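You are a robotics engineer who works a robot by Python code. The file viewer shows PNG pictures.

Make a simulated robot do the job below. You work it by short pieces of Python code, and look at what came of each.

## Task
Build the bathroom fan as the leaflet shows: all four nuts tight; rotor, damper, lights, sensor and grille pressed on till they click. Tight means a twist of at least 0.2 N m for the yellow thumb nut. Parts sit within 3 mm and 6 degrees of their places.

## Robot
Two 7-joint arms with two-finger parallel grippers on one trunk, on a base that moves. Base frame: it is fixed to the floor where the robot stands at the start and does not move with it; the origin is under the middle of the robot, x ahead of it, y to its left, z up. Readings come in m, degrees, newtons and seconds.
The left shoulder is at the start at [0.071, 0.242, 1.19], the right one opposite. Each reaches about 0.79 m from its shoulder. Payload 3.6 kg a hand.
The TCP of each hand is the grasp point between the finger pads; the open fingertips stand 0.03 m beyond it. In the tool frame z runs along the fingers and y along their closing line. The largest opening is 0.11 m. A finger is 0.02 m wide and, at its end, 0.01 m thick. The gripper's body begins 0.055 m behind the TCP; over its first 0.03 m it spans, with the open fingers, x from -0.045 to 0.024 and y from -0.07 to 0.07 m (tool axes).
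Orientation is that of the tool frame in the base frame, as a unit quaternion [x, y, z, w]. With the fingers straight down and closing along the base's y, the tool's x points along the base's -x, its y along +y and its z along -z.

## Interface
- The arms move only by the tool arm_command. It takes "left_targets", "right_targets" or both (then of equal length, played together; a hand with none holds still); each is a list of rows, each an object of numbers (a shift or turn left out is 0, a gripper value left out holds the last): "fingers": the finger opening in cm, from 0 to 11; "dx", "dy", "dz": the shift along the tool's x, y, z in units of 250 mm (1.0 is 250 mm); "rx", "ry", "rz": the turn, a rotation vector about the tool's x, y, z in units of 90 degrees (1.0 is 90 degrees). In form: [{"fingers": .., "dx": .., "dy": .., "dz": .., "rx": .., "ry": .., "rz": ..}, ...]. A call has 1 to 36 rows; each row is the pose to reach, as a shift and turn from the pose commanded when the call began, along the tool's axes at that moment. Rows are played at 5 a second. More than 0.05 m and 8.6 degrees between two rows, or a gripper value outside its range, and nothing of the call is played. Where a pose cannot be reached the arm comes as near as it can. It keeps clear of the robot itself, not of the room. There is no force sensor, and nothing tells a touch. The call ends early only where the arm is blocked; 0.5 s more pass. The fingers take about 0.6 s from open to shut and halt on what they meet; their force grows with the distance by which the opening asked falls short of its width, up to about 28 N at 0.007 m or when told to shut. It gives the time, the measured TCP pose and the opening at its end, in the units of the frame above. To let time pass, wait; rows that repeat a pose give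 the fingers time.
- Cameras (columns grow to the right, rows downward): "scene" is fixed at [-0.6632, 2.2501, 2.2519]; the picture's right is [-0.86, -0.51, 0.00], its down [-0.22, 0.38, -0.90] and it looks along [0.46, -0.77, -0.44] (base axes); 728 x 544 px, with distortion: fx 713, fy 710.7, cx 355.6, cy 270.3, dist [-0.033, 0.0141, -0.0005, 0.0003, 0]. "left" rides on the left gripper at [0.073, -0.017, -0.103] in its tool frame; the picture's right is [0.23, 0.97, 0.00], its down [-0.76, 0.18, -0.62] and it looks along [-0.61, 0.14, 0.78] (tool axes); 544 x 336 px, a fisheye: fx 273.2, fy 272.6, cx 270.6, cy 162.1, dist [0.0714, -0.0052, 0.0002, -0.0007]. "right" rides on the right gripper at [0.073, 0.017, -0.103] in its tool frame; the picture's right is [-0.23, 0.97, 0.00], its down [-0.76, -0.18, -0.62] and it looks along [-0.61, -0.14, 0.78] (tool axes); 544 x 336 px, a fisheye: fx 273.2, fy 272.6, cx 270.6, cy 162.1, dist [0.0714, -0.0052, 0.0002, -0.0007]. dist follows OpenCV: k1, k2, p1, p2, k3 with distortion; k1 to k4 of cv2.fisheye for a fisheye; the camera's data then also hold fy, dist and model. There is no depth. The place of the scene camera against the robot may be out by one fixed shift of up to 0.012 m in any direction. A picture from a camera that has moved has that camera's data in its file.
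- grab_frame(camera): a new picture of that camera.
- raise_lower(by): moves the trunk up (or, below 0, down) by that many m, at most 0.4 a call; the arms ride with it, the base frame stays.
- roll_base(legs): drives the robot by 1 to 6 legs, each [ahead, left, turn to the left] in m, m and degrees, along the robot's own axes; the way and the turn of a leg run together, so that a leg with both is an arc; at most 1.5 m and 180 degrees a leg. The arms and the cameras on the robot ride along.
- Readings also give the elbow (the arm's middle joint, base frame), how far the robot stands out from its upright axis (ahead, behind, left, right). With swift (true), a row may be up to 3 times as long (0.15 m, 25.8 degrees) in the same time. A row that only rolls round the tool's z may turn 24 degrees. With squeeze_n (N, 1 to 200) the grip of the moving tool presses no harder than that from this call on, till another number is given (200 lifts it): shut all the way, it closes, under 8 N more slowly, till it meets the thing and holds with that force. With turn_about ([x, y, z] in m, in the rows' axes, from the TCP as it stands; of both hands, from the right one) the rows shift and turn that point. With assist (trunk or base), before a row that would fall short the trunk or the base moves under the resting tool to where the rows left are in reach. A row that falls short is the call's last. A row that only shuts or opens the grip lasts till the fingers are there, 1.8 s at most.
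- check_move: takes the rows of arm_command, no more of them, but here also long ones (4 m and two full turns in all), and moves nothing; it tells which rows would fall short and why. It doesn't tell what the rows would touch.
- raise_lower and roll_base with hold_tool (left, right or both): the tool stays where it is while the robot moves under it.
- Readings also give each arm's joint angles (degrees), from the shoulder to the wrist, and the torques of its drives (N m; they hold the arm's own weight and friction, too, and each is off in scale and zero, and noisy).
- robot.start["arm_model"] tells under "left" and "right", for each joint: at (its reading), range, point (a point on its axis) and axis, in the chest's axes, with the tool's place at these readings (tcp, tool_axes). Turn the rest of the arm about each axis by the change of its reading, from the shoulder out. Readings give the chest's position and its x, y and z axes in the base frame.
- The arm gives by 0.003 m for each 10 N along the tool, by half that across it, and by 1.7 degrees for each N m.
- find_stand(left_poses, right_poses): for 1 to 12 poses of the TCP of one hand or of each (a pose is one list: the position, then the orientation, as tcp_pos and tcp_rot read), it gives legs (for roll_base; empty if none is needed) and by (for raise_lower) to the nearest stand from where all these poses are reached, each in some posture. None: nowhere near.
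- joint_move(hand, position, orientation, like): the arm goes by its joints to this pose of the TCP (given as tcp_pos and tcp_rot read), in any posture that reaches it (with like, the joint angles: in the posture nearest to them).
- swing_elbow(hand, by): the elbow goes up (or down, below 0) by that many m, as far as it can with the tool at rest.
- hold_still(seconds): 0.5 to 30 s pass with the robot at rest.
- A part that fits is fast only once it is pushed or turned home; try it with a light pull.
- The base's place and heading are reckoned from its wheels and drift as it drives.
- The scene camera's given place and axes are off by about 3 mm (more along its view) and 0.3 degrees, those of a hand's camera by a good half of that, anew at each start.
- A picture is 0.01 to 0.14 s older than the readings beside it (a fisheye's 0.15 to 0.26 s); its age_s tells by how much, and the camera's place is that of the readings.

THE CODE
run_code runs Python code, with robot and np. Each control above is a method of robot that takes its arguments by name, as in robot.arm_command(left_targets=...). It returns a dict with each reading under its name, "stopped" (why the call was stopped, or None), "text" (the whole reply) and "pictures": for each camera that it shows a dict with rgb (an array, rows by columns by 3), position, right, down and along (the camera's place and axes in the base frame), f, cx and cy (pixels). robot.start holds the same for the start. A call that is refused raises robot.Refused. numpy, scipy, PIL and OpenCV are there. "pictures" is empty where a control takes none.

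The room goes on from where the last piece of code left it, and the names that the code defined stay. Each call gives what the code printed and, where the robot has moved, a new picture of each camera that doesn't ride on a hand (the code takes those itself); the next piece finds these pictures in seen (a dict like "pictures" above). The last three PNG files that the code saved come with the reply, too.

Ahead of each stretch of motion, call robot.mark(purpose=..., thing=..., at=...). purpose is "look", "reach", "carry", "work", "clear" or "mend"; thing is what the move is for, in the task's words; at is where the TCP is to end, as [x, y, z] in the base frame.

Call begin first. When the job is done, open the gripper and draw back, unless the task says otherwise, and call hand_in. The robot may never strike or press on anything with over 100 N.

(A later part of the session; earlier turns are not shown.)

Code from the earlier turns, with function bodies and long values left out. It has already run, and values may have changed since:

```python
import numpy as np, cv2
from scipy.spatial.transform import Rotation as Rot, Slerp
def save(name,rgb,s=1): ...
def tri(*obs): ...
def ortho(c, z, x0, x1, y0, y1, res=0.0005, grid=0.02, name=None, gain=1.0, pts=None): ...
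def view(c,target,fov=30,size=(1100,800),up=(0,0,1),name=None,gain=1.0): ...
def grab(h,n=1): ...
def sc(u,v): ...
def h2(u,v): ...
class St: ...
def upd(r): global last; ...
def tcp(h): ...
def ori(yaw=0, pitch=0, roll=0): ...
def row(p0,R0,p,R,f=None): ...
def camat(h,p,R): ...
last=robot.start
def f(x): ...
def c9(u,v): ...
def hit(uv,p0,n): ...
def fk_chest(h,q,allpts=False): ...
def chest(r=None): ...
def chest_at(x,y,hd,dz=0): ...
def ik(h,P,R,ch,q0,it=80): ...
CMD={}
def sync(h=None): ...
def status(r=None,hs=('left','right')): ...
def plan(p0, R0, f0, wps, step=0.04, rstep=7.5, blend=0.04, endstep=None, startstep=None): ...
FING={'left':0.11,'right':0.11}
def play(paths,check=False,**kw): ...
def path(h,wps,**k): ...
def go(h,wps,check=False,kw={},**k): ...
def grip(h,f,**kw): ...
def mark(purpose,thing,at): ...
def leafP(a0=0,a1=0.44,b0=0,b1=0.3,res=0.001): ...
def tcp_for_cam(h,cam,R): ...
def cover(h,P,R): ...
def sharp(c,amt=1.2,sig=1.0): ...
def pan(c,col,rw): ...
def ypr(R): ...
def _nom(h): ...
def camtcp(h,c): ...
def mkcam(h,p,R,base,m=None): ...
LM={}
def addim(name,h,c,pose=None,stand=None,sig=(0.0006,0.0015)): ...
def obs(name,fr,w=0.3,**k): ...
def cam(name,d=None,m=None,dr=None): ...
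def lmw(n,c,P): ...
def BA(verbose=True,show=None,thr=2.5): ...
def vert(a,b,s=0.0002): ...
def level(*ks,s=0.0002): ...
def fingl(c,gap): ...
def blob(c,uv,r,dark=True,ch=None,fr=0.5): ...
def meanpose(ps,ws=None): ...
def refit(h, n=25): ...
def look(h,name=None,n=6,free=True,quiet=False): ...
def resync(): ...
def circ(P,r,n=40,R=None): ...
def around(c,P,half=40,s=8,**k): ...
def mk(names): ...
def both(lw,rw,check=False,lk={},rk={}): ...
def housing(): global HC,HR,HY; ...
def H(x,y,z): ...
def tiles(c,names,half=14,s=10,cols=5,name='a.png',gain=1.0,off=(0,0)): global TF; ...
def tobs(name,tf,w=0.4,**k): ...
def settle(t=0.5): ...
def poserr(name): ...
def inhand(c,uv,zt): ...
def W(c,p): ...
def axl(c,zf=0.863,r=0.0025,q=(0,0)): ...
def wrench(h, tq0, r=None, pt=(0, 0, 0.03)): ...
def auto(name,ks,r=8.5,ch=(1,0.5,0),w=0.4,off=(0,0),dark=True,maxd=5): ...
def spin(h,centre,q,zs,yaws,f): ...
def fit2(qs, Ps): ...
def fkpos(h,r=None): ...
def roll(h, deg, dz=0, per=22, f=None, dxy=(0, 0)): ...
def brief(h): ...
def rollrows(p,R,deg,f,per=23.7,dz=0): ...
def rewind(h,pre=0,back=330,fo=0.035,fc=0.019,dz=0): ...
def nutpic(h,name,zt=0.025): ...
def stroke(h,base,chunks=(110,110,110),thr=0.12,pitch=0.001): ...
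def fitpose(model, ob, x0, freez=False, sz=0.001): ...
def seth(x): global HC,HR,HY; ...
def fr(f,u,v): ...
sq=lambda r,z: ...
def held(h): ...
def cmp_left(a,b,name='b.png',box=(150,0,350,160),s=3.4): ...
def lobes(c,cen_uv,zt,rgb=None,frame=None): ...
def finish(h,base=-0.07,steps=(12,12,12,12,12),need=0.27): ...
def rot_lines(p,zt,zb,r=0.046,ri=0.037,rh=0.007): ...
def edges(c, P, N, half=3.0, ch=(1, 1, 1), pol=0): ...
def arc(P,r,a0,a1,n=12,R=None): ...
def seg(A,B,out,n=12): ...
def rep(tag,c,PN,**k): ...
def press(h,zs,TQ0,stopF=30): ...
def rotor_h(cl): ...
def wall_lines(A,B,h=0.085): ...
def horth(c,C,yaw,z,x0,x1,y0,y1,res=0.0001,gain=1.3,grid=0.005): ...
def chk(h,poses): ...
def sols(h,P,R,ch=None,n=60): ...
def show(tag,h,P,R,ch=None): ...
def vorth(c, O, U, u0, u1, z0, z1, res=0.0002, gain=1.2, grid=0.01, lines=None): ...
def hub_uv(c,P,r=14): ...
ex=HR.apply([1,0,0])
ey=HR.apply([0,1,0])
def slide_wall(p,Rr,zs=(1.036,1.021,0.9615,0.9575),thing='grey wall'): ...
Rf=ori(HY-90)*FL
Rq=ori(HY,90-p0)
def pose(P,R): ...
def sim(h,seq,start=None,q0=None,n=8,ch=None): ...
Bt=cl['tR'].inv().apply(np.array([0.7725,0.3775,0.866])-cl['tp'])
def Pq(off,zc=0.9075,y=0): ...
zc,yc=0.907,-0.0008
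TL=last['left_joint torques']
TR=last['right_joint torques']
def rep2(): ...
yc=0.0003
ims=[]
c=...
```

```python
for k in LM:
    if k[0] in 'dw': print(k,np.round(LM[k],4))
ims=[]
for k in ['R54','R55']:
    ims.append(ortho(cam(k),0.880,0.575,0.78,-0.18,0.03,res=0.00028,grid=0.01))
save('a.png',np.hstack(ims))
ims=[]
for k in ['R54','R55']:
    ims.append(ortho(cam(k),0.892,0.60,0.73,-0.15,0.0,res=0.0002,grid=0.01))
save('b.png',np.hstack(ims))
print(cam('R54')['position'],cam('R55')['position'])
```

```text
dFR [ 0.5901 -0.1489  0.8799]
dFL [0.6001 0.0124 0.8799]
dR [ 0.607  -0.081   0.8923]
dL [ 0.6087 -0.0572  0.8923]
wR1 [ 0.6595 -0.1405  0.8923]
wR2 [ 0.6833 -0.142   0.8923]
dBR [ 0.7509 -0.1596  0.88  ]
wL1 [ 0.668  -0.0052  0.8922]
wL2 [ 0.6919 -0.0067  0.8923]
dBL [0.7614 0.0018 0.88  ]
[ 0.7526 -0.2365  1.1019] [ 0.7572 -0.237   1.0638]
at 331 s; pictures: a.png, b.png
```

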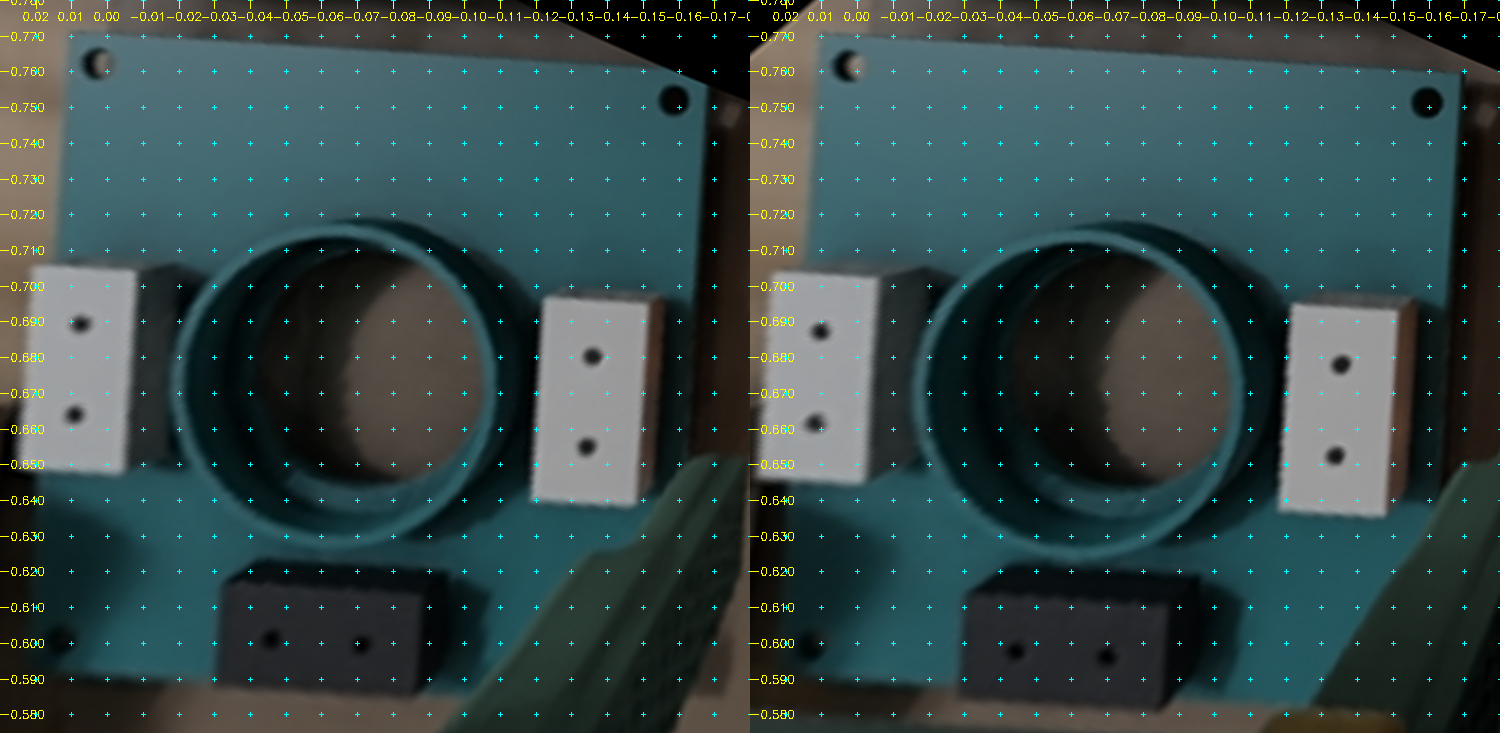

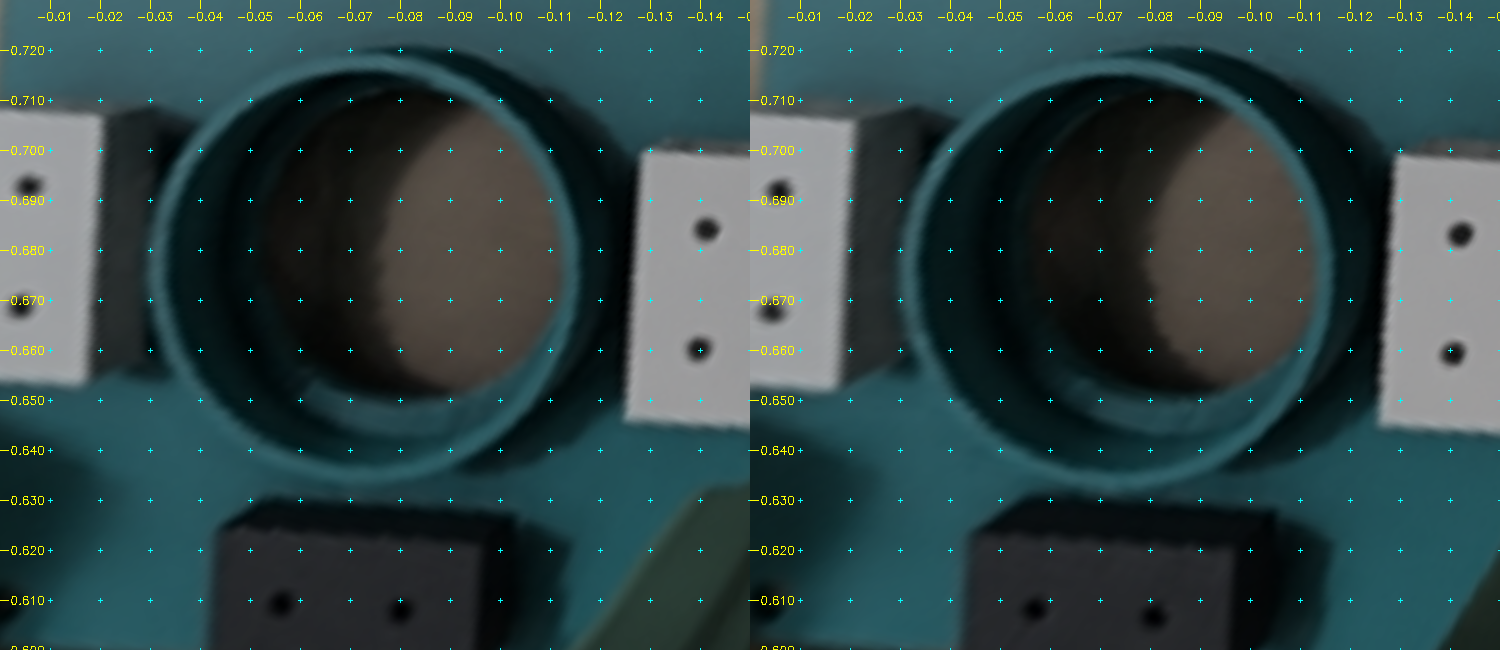

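```python
pl=Pq(-0.0008,zc,yc);pr=CMD['right'][0].copy()
DKC=np.array([0.6756,-0.0735,0]);DKY=-3.65
Rk=ori(DKY+135);hk=DKC+[0,0,0.965]
Lpark=(np.array([0.47,0.42,1.03]),ori(-45,30))
lw=[(pl-Rq.apply([0,0,0.03])-0.02*ex,Rq,0.10),(np.array([0.43,0.30,1.0]),ori(-22,38),0.09),(*Lpark,0.08)]
rw=[(pr+[0,0,0.06],Rf,0.018),(np.array([0.60,0.06,1.04]),ori(105),0.07),(hk+[0,0,0.03],Rk,0.10),(hk,Rk,0.10)]
chk('left',[w[:2] for w in lw]);chk('right',[w[:2] for w in rw]);sim('left',lw);sim('right',rw+[(DKC+[0,0,0.9115],Rk),(H(0,0,1.02),ori(HY+135)),(H(0,0,0.983),ori(HY+135))])
```

```text
left hand would fall short: row 2 (row 2: joint 4 at its end (1 is at the shoulder); short by 0.03 m and 3.0 degrees; another posture of the arm reaches the last pose; with assist the robot looks for a place from which the rows are in reach)
every row is in reach
[0.432 0.185 0.943] [-15.  15. -37. 131.   2. -81.  53.] err 0.0001 turn 0 elbow [0.08 0.39 1.01]
[0.43 0.3  1.  ] [-13.  40. -15. 143.  47. -87.  45.] err 0.0119 turn 13 elbow [0.11 0.52 1.07]
[0.47 0.42 1.03] [-15.  69.   5. 127.  93. -73.   6.] err 0.0000 turn 24 elbow [0.15 0.62 1.2 ]
[0.514 0.214 1.027] [  88.  -12. -102.   71. -119.   93.  157.] err 0.0001 turn 0 elbow [ 0.45 -0.06  1.28]
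[0.6  0.06 1.04] [  94.   11. -106.   79. -113.   89.  117.] err 0.0000 turn 26 elbow [ 0.47 -0.19  1.31]
[ 0.676 -0.074  0.995] [  90.   20. -110.   63. -107.   82.   68.] err 0.0001 turn 26 elbow [ 0.46 -0.24  1.28]
[ 0.676 -0.074  0.965] [  86.   19. -110.   60. -107.   79.   68.] err 0.0001 turn 0 elbow [ 0.46 -0.23  1.26]
[ 0.676 -0.074  0.912] [  79.   15. -110.   51. -107.   75.   65.] err 0.0000 turn 0 elbow [ 0.45 -0.21  1.23]
[0.588 0.155 1.02 ] [  90.   -6. -107.   63. -110.   88.   99.] err 0.0001 turn 7 elbow [ 0.46 -0.09  1.29]
[0.588 0.155 0.983] [  86.   -7. -109.   59. -112.   84.   99.] err 0.0001 turn 0 elbow [ 0.46 -0.09  1.26]
at 331 s; pictures: scene
```

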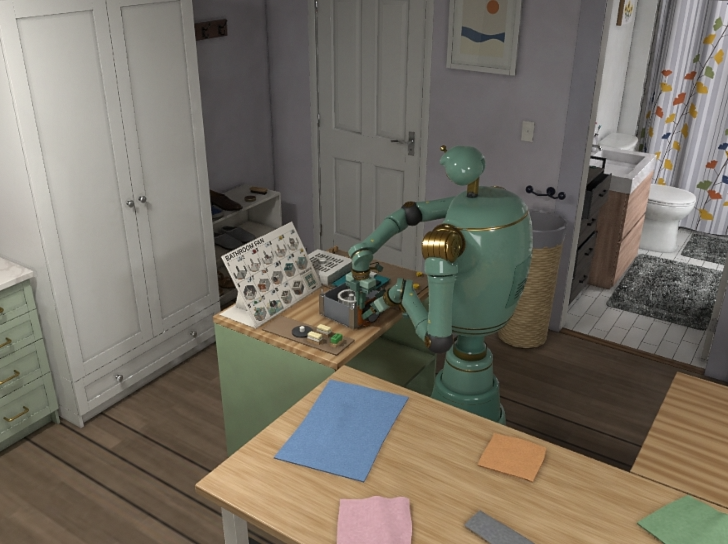

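```python
mark('clear','damper',Lpark[0])
play({'left':[(pl,Rq,FING['left']),(pl,Rq,0.098),(pl,Rq,0.098)],'right':[(pr,Rf,0.0),(pr,Rf,0.0),(pr,Rf,0.018)]});status()
c=look('right','R65');save('a.png',horth(c,HC,HY,0.907,-0.135,-0.065,-0.02,0.08,res=0.00012))
lw=[(pl-Rq.apply([0,0,0.025])-0.028*ex,Rq,0.098),(np.array([0.435,0.30,0.962]),ori(-22,38),0.09),(*Lpark,0.08)]
chk('left',[w[:2] for w in lw])
```

```text
t 332.2 stopped: None
left [0.471  0.1783 0.9194] yaw/pitch/roll [-10.89  44.89   0.1 ] gap 0.098 q [-7.8, 13.0, -36.3, 122.3, 4.4, -77.7, 51.8] tq [4.24, -1.63, -0.4, 7.26, -0.26, 0.39, 0.08] elbow [0.1163, 0.3792, 1.0056]
right [0.5135 0.2132 0.9666] yaw/pitch/roll [79.13 -0.07  0.09] gap 0.018 q [81.2, -13.6, -105.8, 65.3, -121.4, 87.5, 156.9] tq [10.95, -2.62, 6.89, 0.54, 0.03, 0.03, -0.06] elbow [0.4428, -0.0559, 1.239]
right R65 pose [0.5137 0.2142 0.967 ] [79.15 -0.01  0.04] meas-cmd mm [ 0.2  0.7 -0.3] deg [-0.03 -0.07 -0.08] gap 0.018
every row is in reach
at 332 s; pictures: scene, a.png
```

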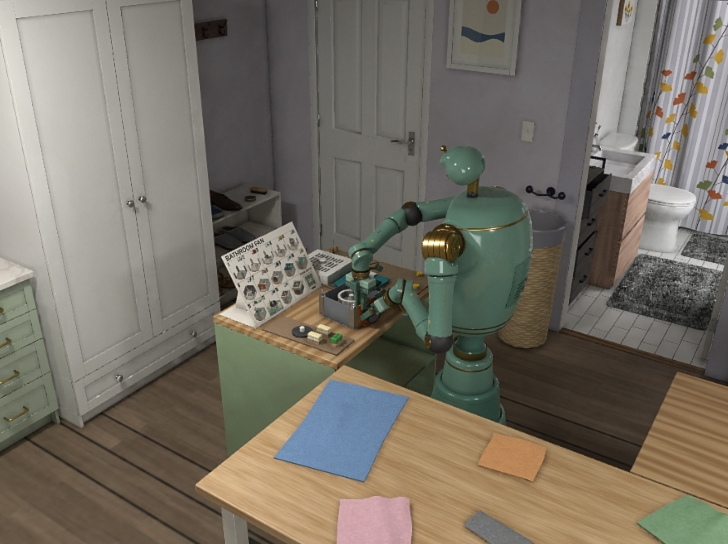

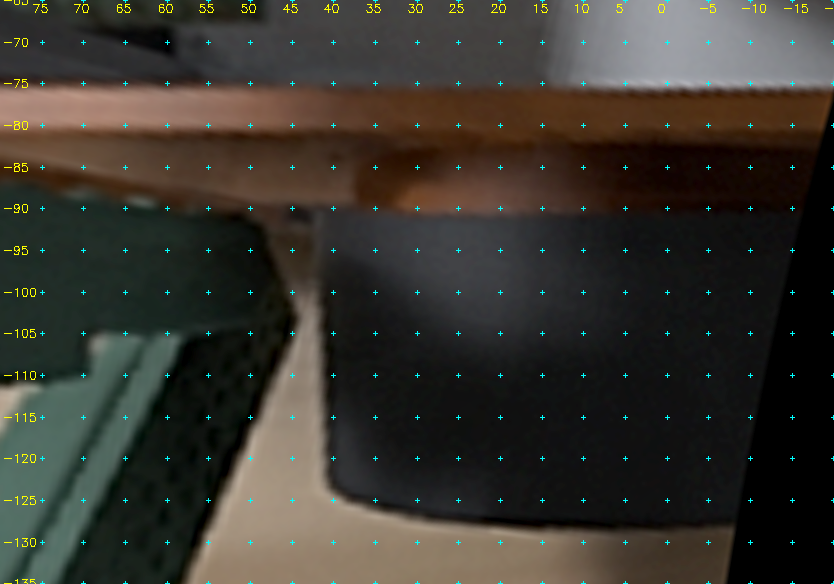

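```python
settle();status()
c=look('right','R66');cl=look('left','L66')
save('a.png',np.hstack([horth(cam('R65'),HC,HY,0.907,-0.135,-0.065,-0.02,0.08,res=0.00014,gain=1.8),horth(c,HC,HY,0.907,-0.135,-0.065,-0.02,0.08,res=0.00014,gain=1.8)]))
g=lambda im:(255*(im/255.)**(1/1.8)).astype(np.uint8)
save('b.png',g(c['rgb']),2);save('c.png',g(cl['rgb'][::-1,::-1][100:310,140:440].copy()),4)
```

```text
t 332.7 stopped: None
left [0.471  0.1783 0.9194] yaw/pitch/roll [-10.89  44.89   0.1 ] gap 0.098 q [-7.8, 13.0, -36.3, 122.3, 4.4, -77.7, 51.8] tq [4.39, -1.54, 0.35, 7.03, -0.26, 0.44, 0.08] elbow [0.1163, 0.3792, 1.0056]
right [0.5134 0.2132 0.9667] yaw/pitch/roll [79.13 -0.07  0.09] gap 0.018 q [81.2, -13.6, -105.8, 65.3, -121.4, 87.5, 156.9] tq [11.06, -1.97, 6.87, 0.49, 0.03, 0.02, -0.07] elbow [0.4428, -0.0559, 1.239]
right R66 pose [0.5137 0.2143 0.967 ] [79.15 -0.01  0.05] meas-cmd mm [ 0.   0.7 -0.1] deg [-0.03 -0.07 -0.08] gap 0.018
left L66 pose [0.4715 0.1778 0.9209] [-10.85  44.97   0.01] meas-cmd mm [-1.5  0.1 -1.9] deg [-0.02  0.07 -0.09] gap 0.098
at 333 s; pictures: scene, a.png, b.png, c.png
```

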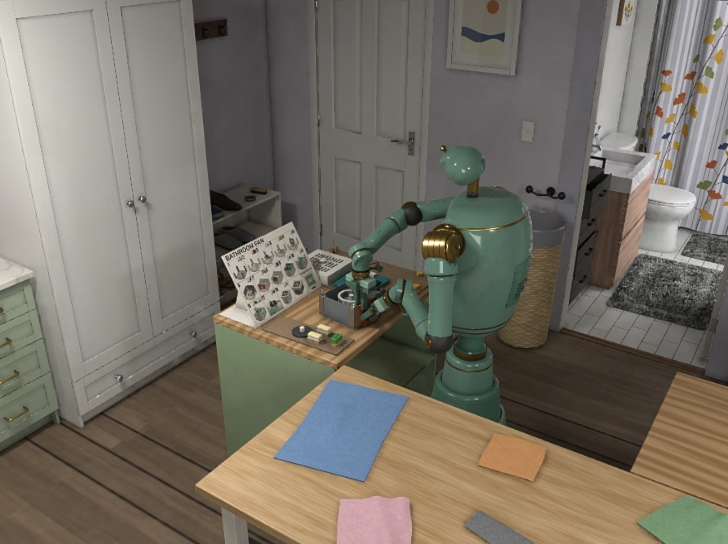

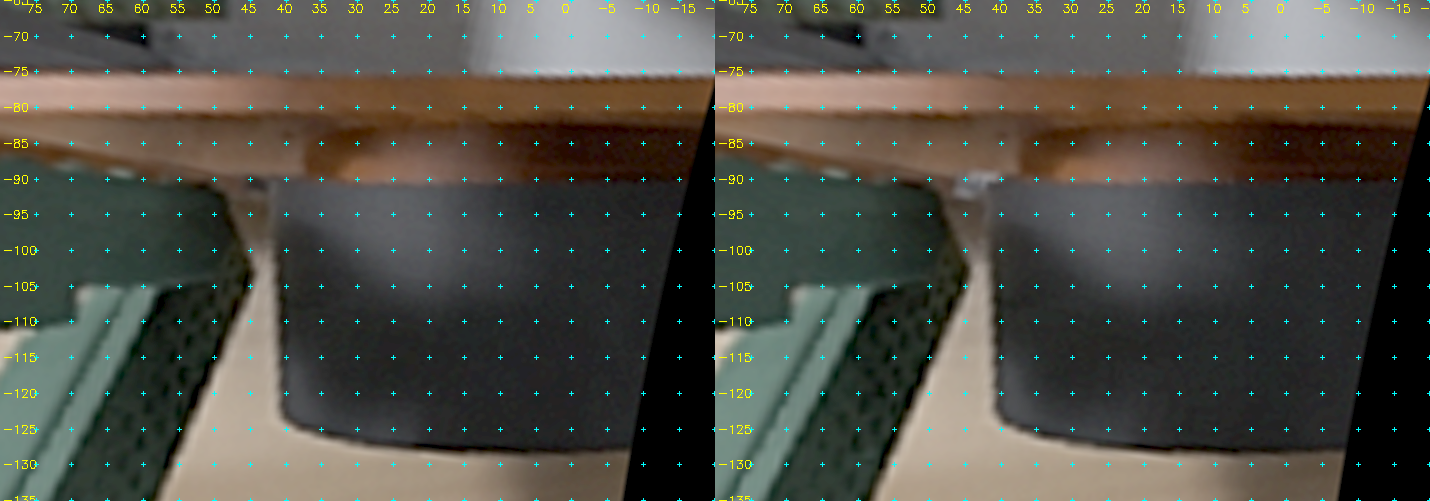

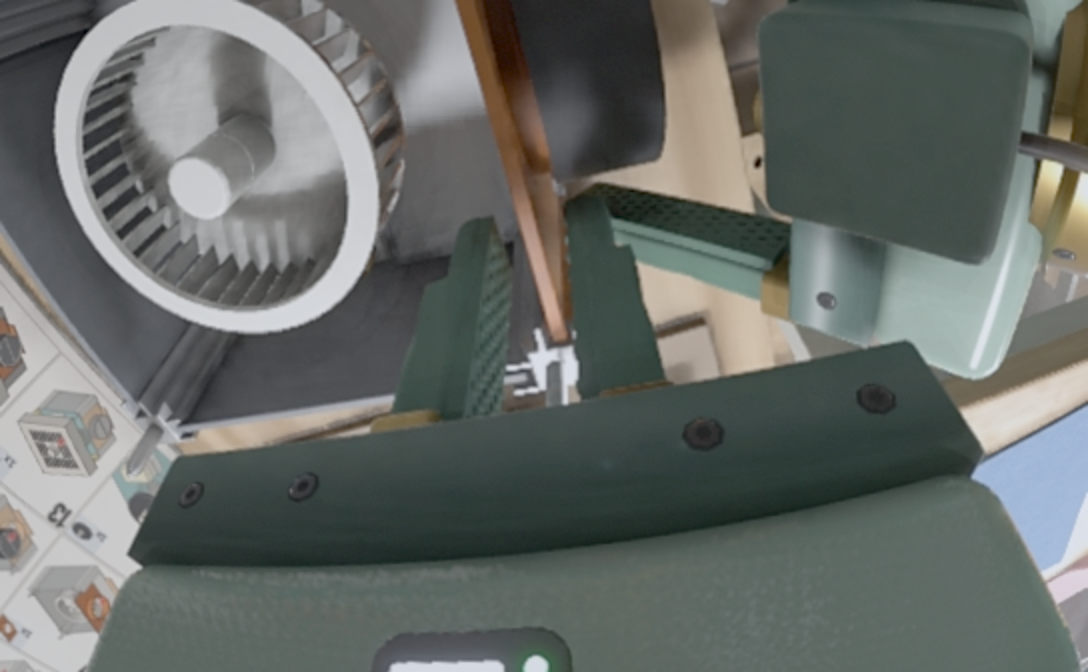

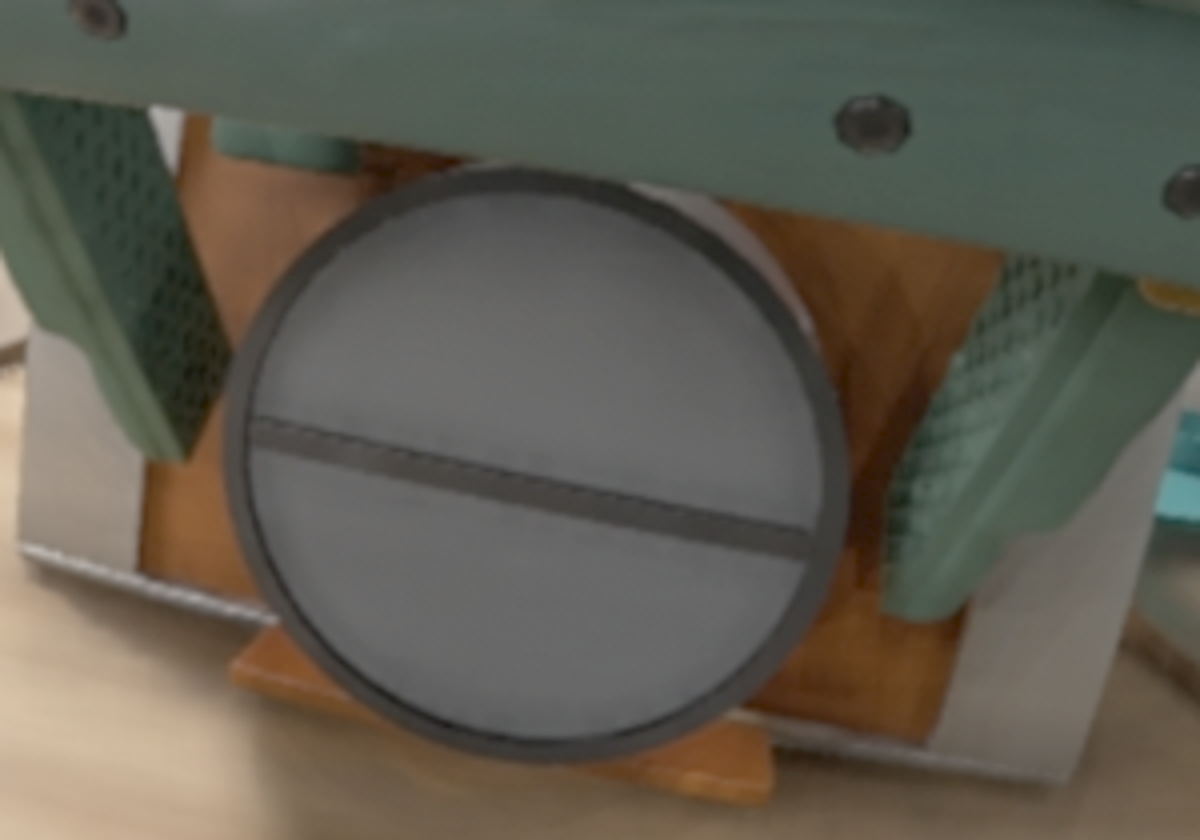

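```python
ims=[]
for k,x in (('L63',-0.1112-0.0315),('L66',-0.0853-0.0315-0.0065)):
    ims.append(vorth(cam(k),H(x,0,0),-ey,-0.05,0.05,0.86,0.955,res=0.00014,grid=0.005,gain=2.0))
save('a.png',np.hstack(ims))
print(HR.inv().apply(W(cl,Bt)-HC),HR.inv().apply(cl['position']-HC))
```

```text
[-0.0853  0.0002  0.9059] [-0.2442 -0.0157  0.9441]
at 333 s; pictures: a.png
```

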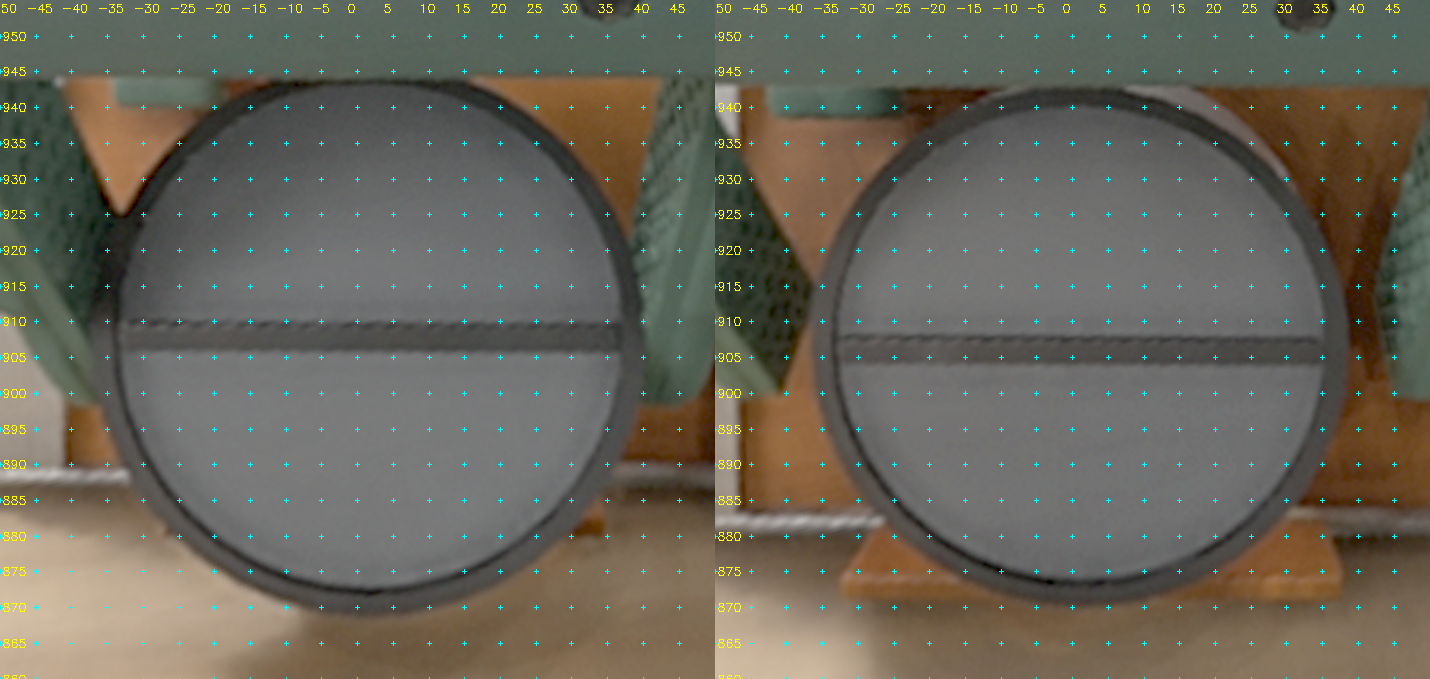

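```python
Rq2=ori(HY,50.3)
pg=H(-0.0889,-0.0002,0.9086)-Rq2.apply(Bt)
zc,yc=0.908,0.0
chk('left',[(pg,Rq2),(Pq(0.025,zc,yc),Rq)])
mark('mend','damper',pg)
both([(pg,Rq2,0.098)],[(pr,Rf,0.0)],lk=dict(step=0.004,rstep=2))
grip('left',0.06);status()
settle()
c=look('right','R67',free=False);cl=look('left','L67',free=False)
save('a.png',horth(c,HC,HY,0.907,-0.135,-0.065,-0.02,0.08,res=0.00014,gain=1.8))
```

```text
every row is in reach
t 334.7 stopped: None
left [0.4668 0.1784 0.9186] yaw/pitch/roll [-10.75  50.15   0.04] gap 0.0768 q [-10.3, 15.3, -38.1, 122.2, -4.5, -69.2, 54.1] tq [3.75, -0.72, 0.69, 7.44, -0.27, 0.45, 0.1] elbow [0.1042, 0.39, 1.0078]
right [0.5134 0.2128 0.9669] yaw/pitch/roll [79.13  0.09  0.07] gap 0.0031 q [81.2, -13.4, -105.8, 65.5, -121.4, 87.4, 157.0] tq [11.28, -2.74, 7.16, 0.53, 0.06, 0.07, -0.09] elbow [0.4458, -0.0538, 1.2433]
right R67 pose [0.5137 0.2142 0.9672] [79.12  0.08  0.08] meas-cmd mm [0.1 0.4 0.1] deg [ 0.07 -0.09 -0.08] gap 0.0031
left L67 pose [0.4666 0.1783 0.9198] [-10.89  50.21   0.02] meas-cmd mm [-0.  -0.  -0.7] deg [ 0.    0.09 -0.11] gap 0.0768
at 335 s; pictures: scene, a.png
```

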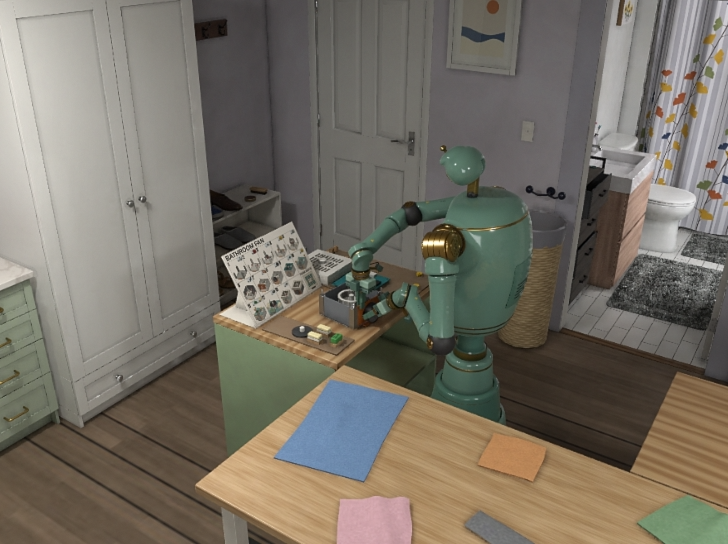

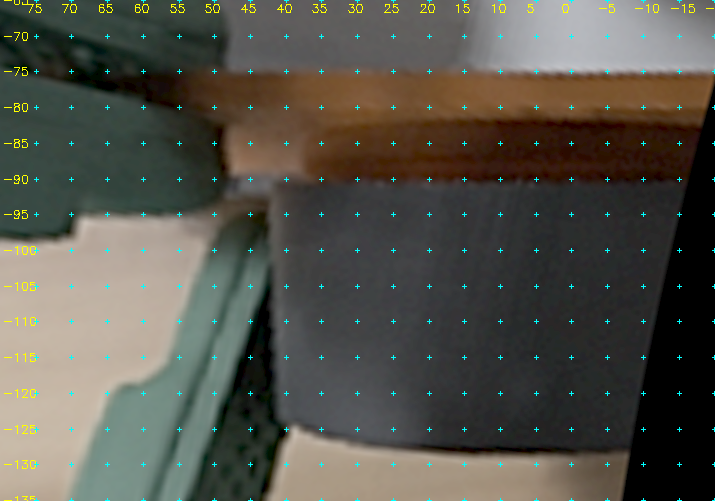

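```python
mark('mend','damper',Pq(0.026,zc,yc))
TL=last['left_joint torques'];TR=last['right_joint torques']
go('left',[(Pq(0.008,zc,yc),Rq),(Pq(0.026,zc,yc),Rq)],step=0.006,rstep=2.5,blend=0.001);rep2()
settle()
c=look('right','R68',free=False);cl=look('left','L68')
save('a.png',np.hstack([horth(cam(k),HC,HY,0.907,-0.16,-0.07,-0.02,0.06,res=0.00011,gain=2.0) for k in ('R63','R68')]))
for k in ('L63','L68'): print(HR.inv().apply(W(cam(k),Bt)-HC))
save('b.png',np.hstack([vorth(cam(k),H(HR.inv().apply(W(cam(k),Bt)-HC)[0]-0.0315,0,0),-ey,-0.05,0.05,0.86,0.955,res=0.00014,grid=0.005,gain=2.0) for k in ('L63','L68')]))
```

```text
mouth [-112.7   -1.1  906.3] FL [ 0.8 -0.2 -0.5] FR [-0.3 -0.1  0.8] right [-84.5  43.3 967.2] None 0.0768 0.0031
right R68 pose [0.5136 0.214  0.9664] [79.11 -0.04  0.09] meas-cmd mm [ 0.   0.2 -0.7] deg [-0.06 -0.08 -0.09] gap 0.0031
left L68 pose [0.4452 0.1825 0.9224] [-10.85  45.09  -0.07] meas-cmd mm [-1.3  0.  -1. ] deg [ 0.05 -0.18  0.01] gap 0.0768
[-0.1112 -0.0015  0.9071]
[-0.112  -0.0001  0.9074]
at 337 s; pictures: scene, a.png, b.png
```

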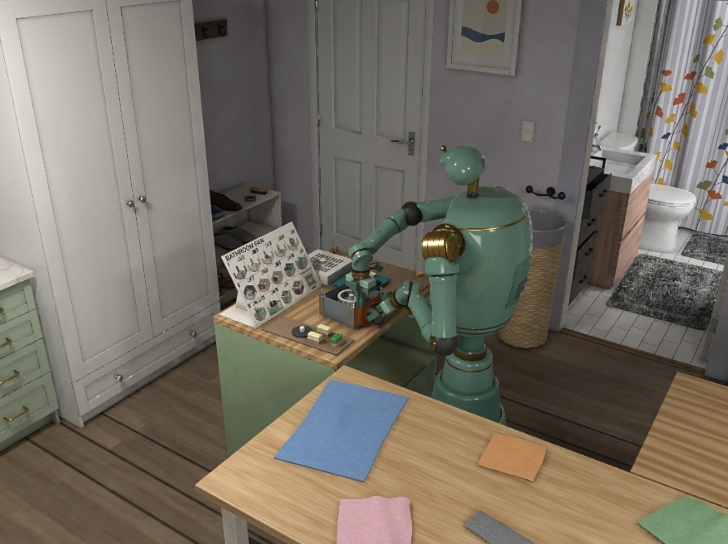

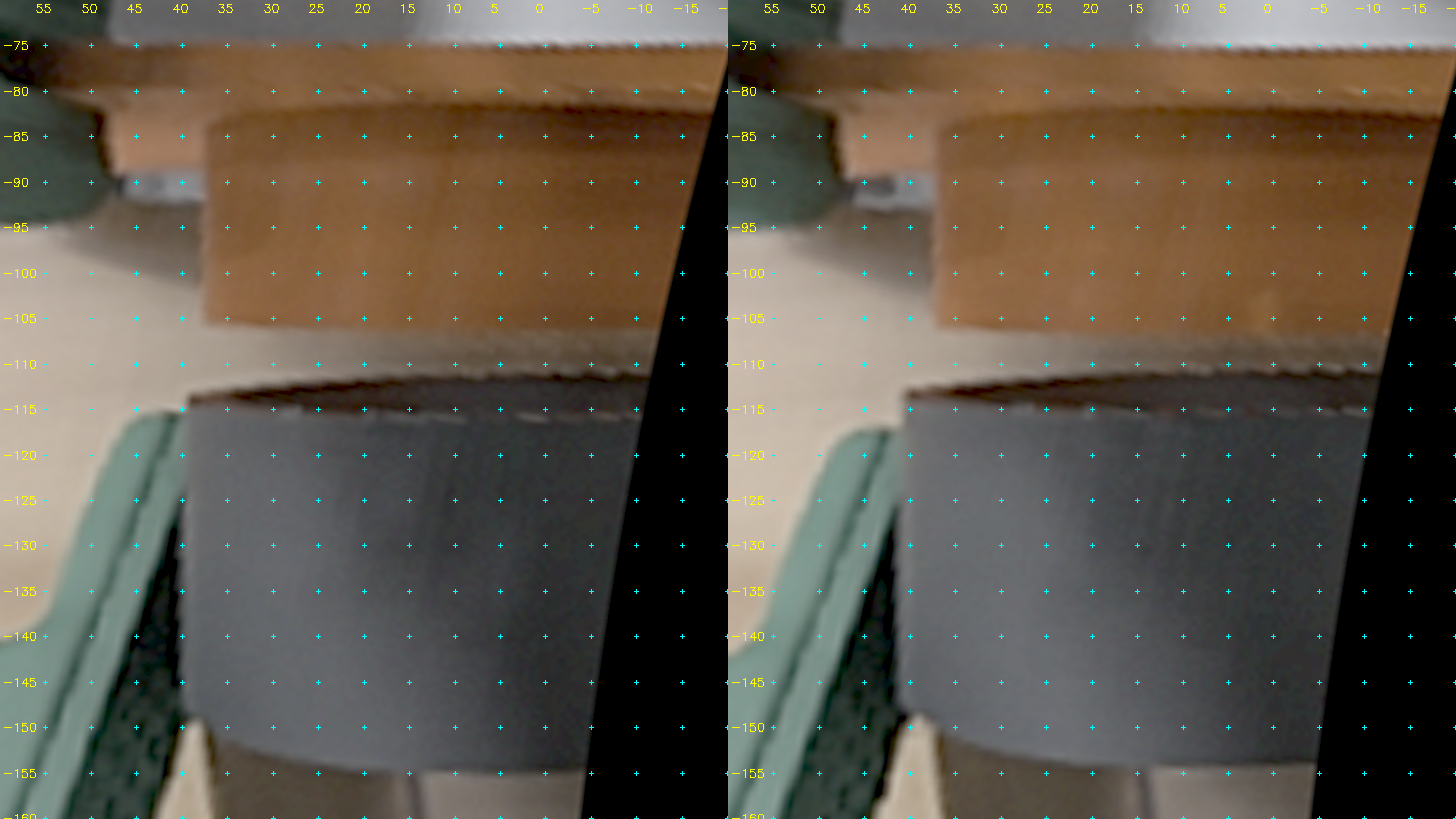

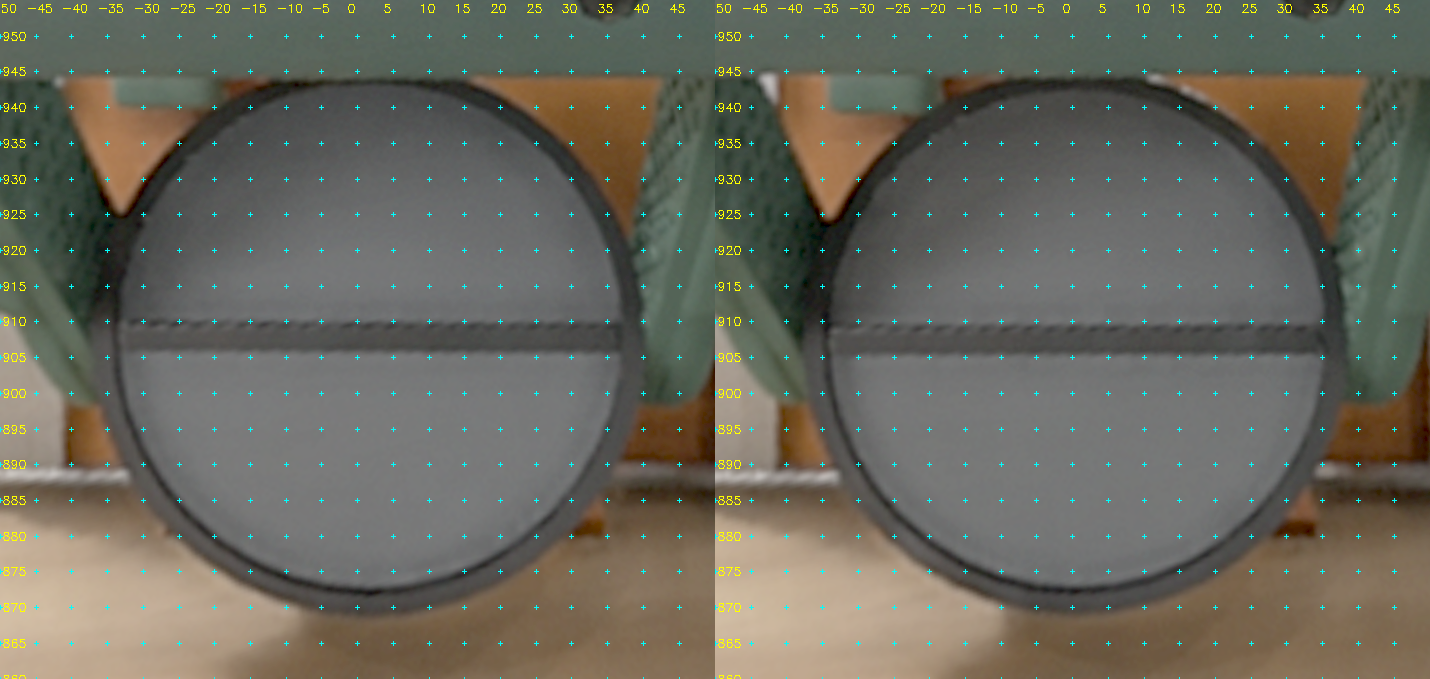

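```python
zc,yc=0.908,0.0004
mark('work','damper',Pq(0,zc,yc))
ims=[]
def shot():
    c=look('right',None,free=False,quiet=True);ims.append(horth(c,HC,HY,0.907,-0.13,-0.07,0.015,0.055,res=0.00014,gain=1.8))
go('left',[(Pq(0.002,zc,yc),Rq)],step=0.006);rep2();shot()
for off,ro in ((-0.003,0),(-0.007,0.001),(-0.0105,0.004)):
    both([(Pq(off,zc,yc),Rq)],[(pr-ro*ex+[0,0,1e-5],Rf)],lk=dict(step=0.002),rk=dict(step=0.002));print(off,ro,end=' ');rep2();shot()
    if HR.inv().apply(wrench('left',TL,pt=(0,0,0.02)))[0]<-32 or last['stopped']: break
save('b.png',np.hstack(ims))
```

```text
mouth [-87.8  -0.1 906.3] FL [-0.1  0.1  0.4] FR [-0.1  0.3  0.4] right [-84.4  43.3 967.2] None 0.0768 0.0031
-0.003 0 mouth [-84.5   1.  907.1] FL [-5.5 -0.1  0.7] FR [1.3 0.2 0.6] right [-84.2  43.4 967.4] None 0.0768 0.0031
-0.007 0.001 mouth [-84.4   0.8 907. ] FL [-16.5   1.4   3.7] FR [4.7 1.2 2.6] right [-84.4  43.2 967.3] None 0.0768 0.0031
-0.0105 0.004 mouth [-83.8  -0.2 908.2] FL [-25.1   0.2   3.5] FR [10.7 -0.9 -1.5] right [-83.8  44.8 966.6] None 0.0768 0.0031
at 342 s; pictures: scene, b.png
```

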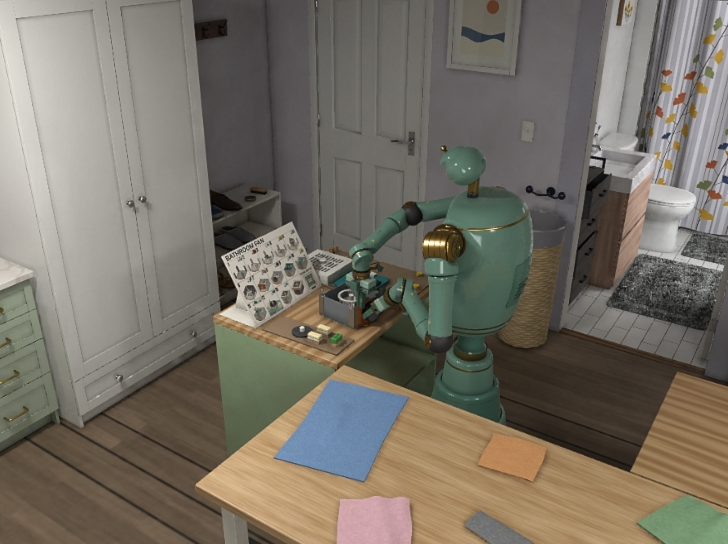

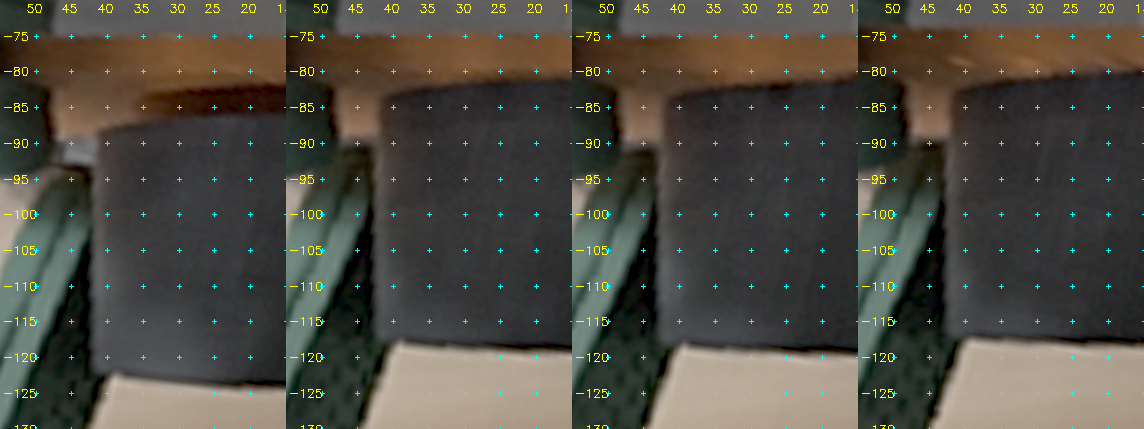

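```python
ims=[]
off,ro=-0.0135,0.007
both([(Pq(off,zc,yc),Rq)],[(pr-ro*ex+[0,0,1e-5],Rf)],lk=dict(step=0.002),rk=dict(step=0.002));print(off,ro,end=' ');rep2();shot()
both([(Pq(-0.0015,zc,yc),Rq)],[(pr,Rf)],lk=dict(step=0.004),rk=dict(step=0.0024));print('neutral',end=' ');rep2();shot()
for off in (0.0005,0.002,0.0035):
    go('left',[(Pq(off,zc,yc),Rq)],step=0.004);print(off,end=' ');rep2();shot()
    b=HR.inv().apply(fkpos('left')+Rot.from_quat(last['left_tcp_rot']).apply(Bt)-HC);print('   fk',b)
    if HR.inv().apply(wrench('left',TL,pt=(0,0,0.02)))[0]>9: break
save('b.png',np.hstack(ims))
```

```text
-0.0135 0.007 mouth [-83.4  -0.6 908.1] FL [-31.   -0.7   4.9] FR [15.8 -0.4  0.8] right [-83.9  41.5 967.1] None 0.0768 0.003
neutral mouth [-83.5  -0.1 907.8] FL [-2.6  0.2  3.5] FR [ 1.  -1.5 -2.2] right [-83.1  43.5 966.9] None 0.0768 0.003
0.0005 mouth [-84.5   0.2 905.3] FL [-1.   0.   1.4] FR [ 1.1 -1.3 -1.3] right [-82.9  43.8 967. ] None 0.0768 0.003
   fk [-0.0855 -0.0003  0.9065]
0.002 mouth [-87.4  -0.5 907.3] FL [ 1.3 -0.  -1.7] FR [ 1.3 -1.6 -0.9] right [-83.   43.8 967.1] None 0.0768 0.003
   fk [-0.088  -0.0014  0.9058]
0.0035 mouth [-89.5  -0.1 906.3] FL [-0.   0.2 -0.2] FR [ 1.1 -1.6 -0.7] right [-83.   43.8 967.1] None 0.0768 0.003
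   fk [-0.0896 -0.0007  0.9062]
at 347 s; pictures: scene, b.png
```

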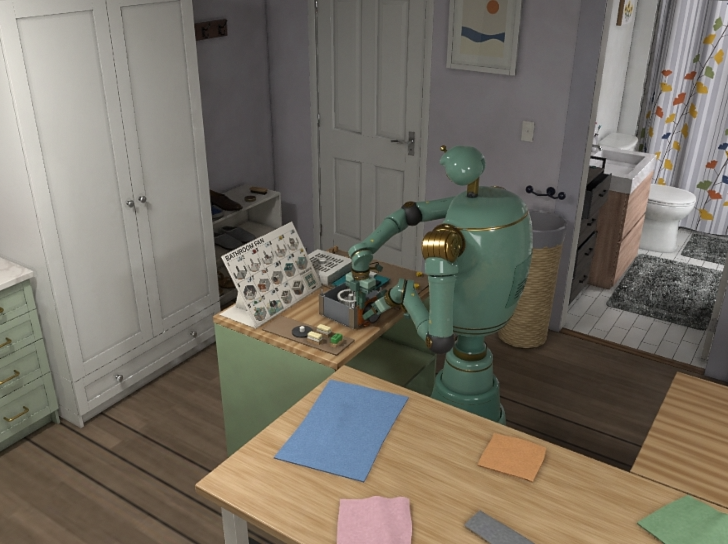

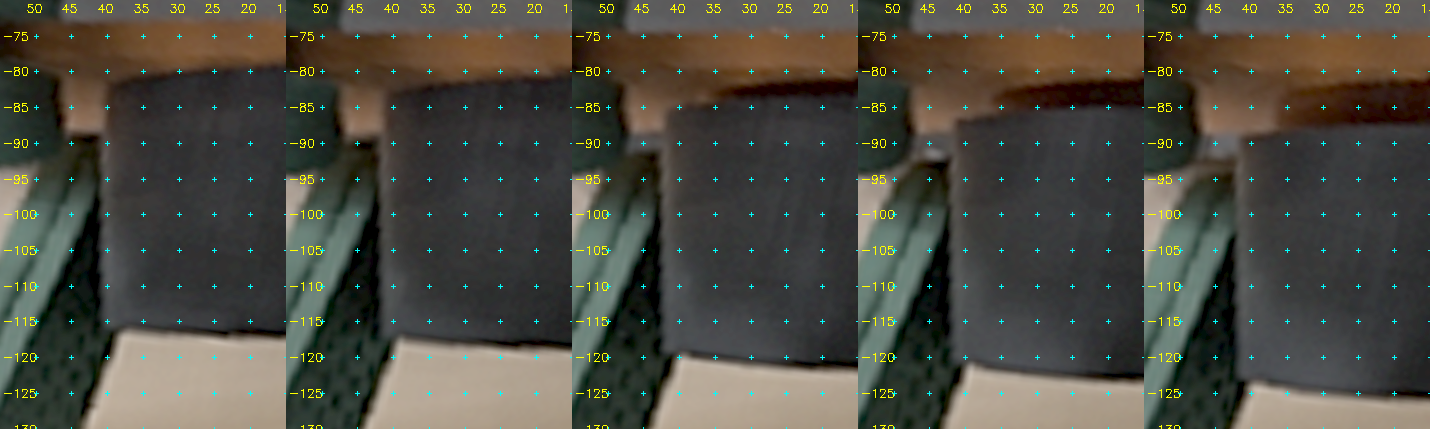

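```python
mark('mend','damper',Pq(0.036,zc,yc))
go('left',[(Pq(0.036,zc,yc),Rq)],step=0.012);rep2()
settle()
c=look('right','R69',free=False);cl=look('left','L69')
save('a.png',np.hstack([horth(cam(k),HC,HY,0.907,-0.165,-0.07,-0.025,0.06,res=0.000115,gain=2.0) for k in ('R68','R69')]))
save('b.png',np.hstack([horth(cam(k),HC,HY,0.949,-0.10,0.10,-0.04,0.10,res=0.0002,gain=1.6,grid=0.01) for k in ('R62','R69')]))
save('c.png',np.hstack([vorth(cam(k),H(-0.09,0,0),-ey,-0.1,0.1,0.85,0.955,res=0.00027,grid=0.01,gain=2.0) for k in ('L68','L69')]))
```

```text
mouth [-120.9   -0.7  907.6] FL [ 1.   0.2 -0.1] FR [ 1.3 -1.7 -1. ] right [-83.   43.8 967.1] None 0.0768 0.003
right R69 pose [0.514  0.2136 0.9668] [79.3  -0.05  0.08] meas-cmd mm [ 0.4 -0.2 -0.3] deg [-0.06 -0.07  0.1 ] gap 0.003
left L69 pose [0.4362 0.1841 0.9225] [-10.86  45.1   -0.05] meas-cmd mm [ 0.1 -1.2 -0.8] deg [ 0.03 -0.18 -0.06] gap 0.0768
at 348 s; pictures: scene, a.png, b.png, c.png
```

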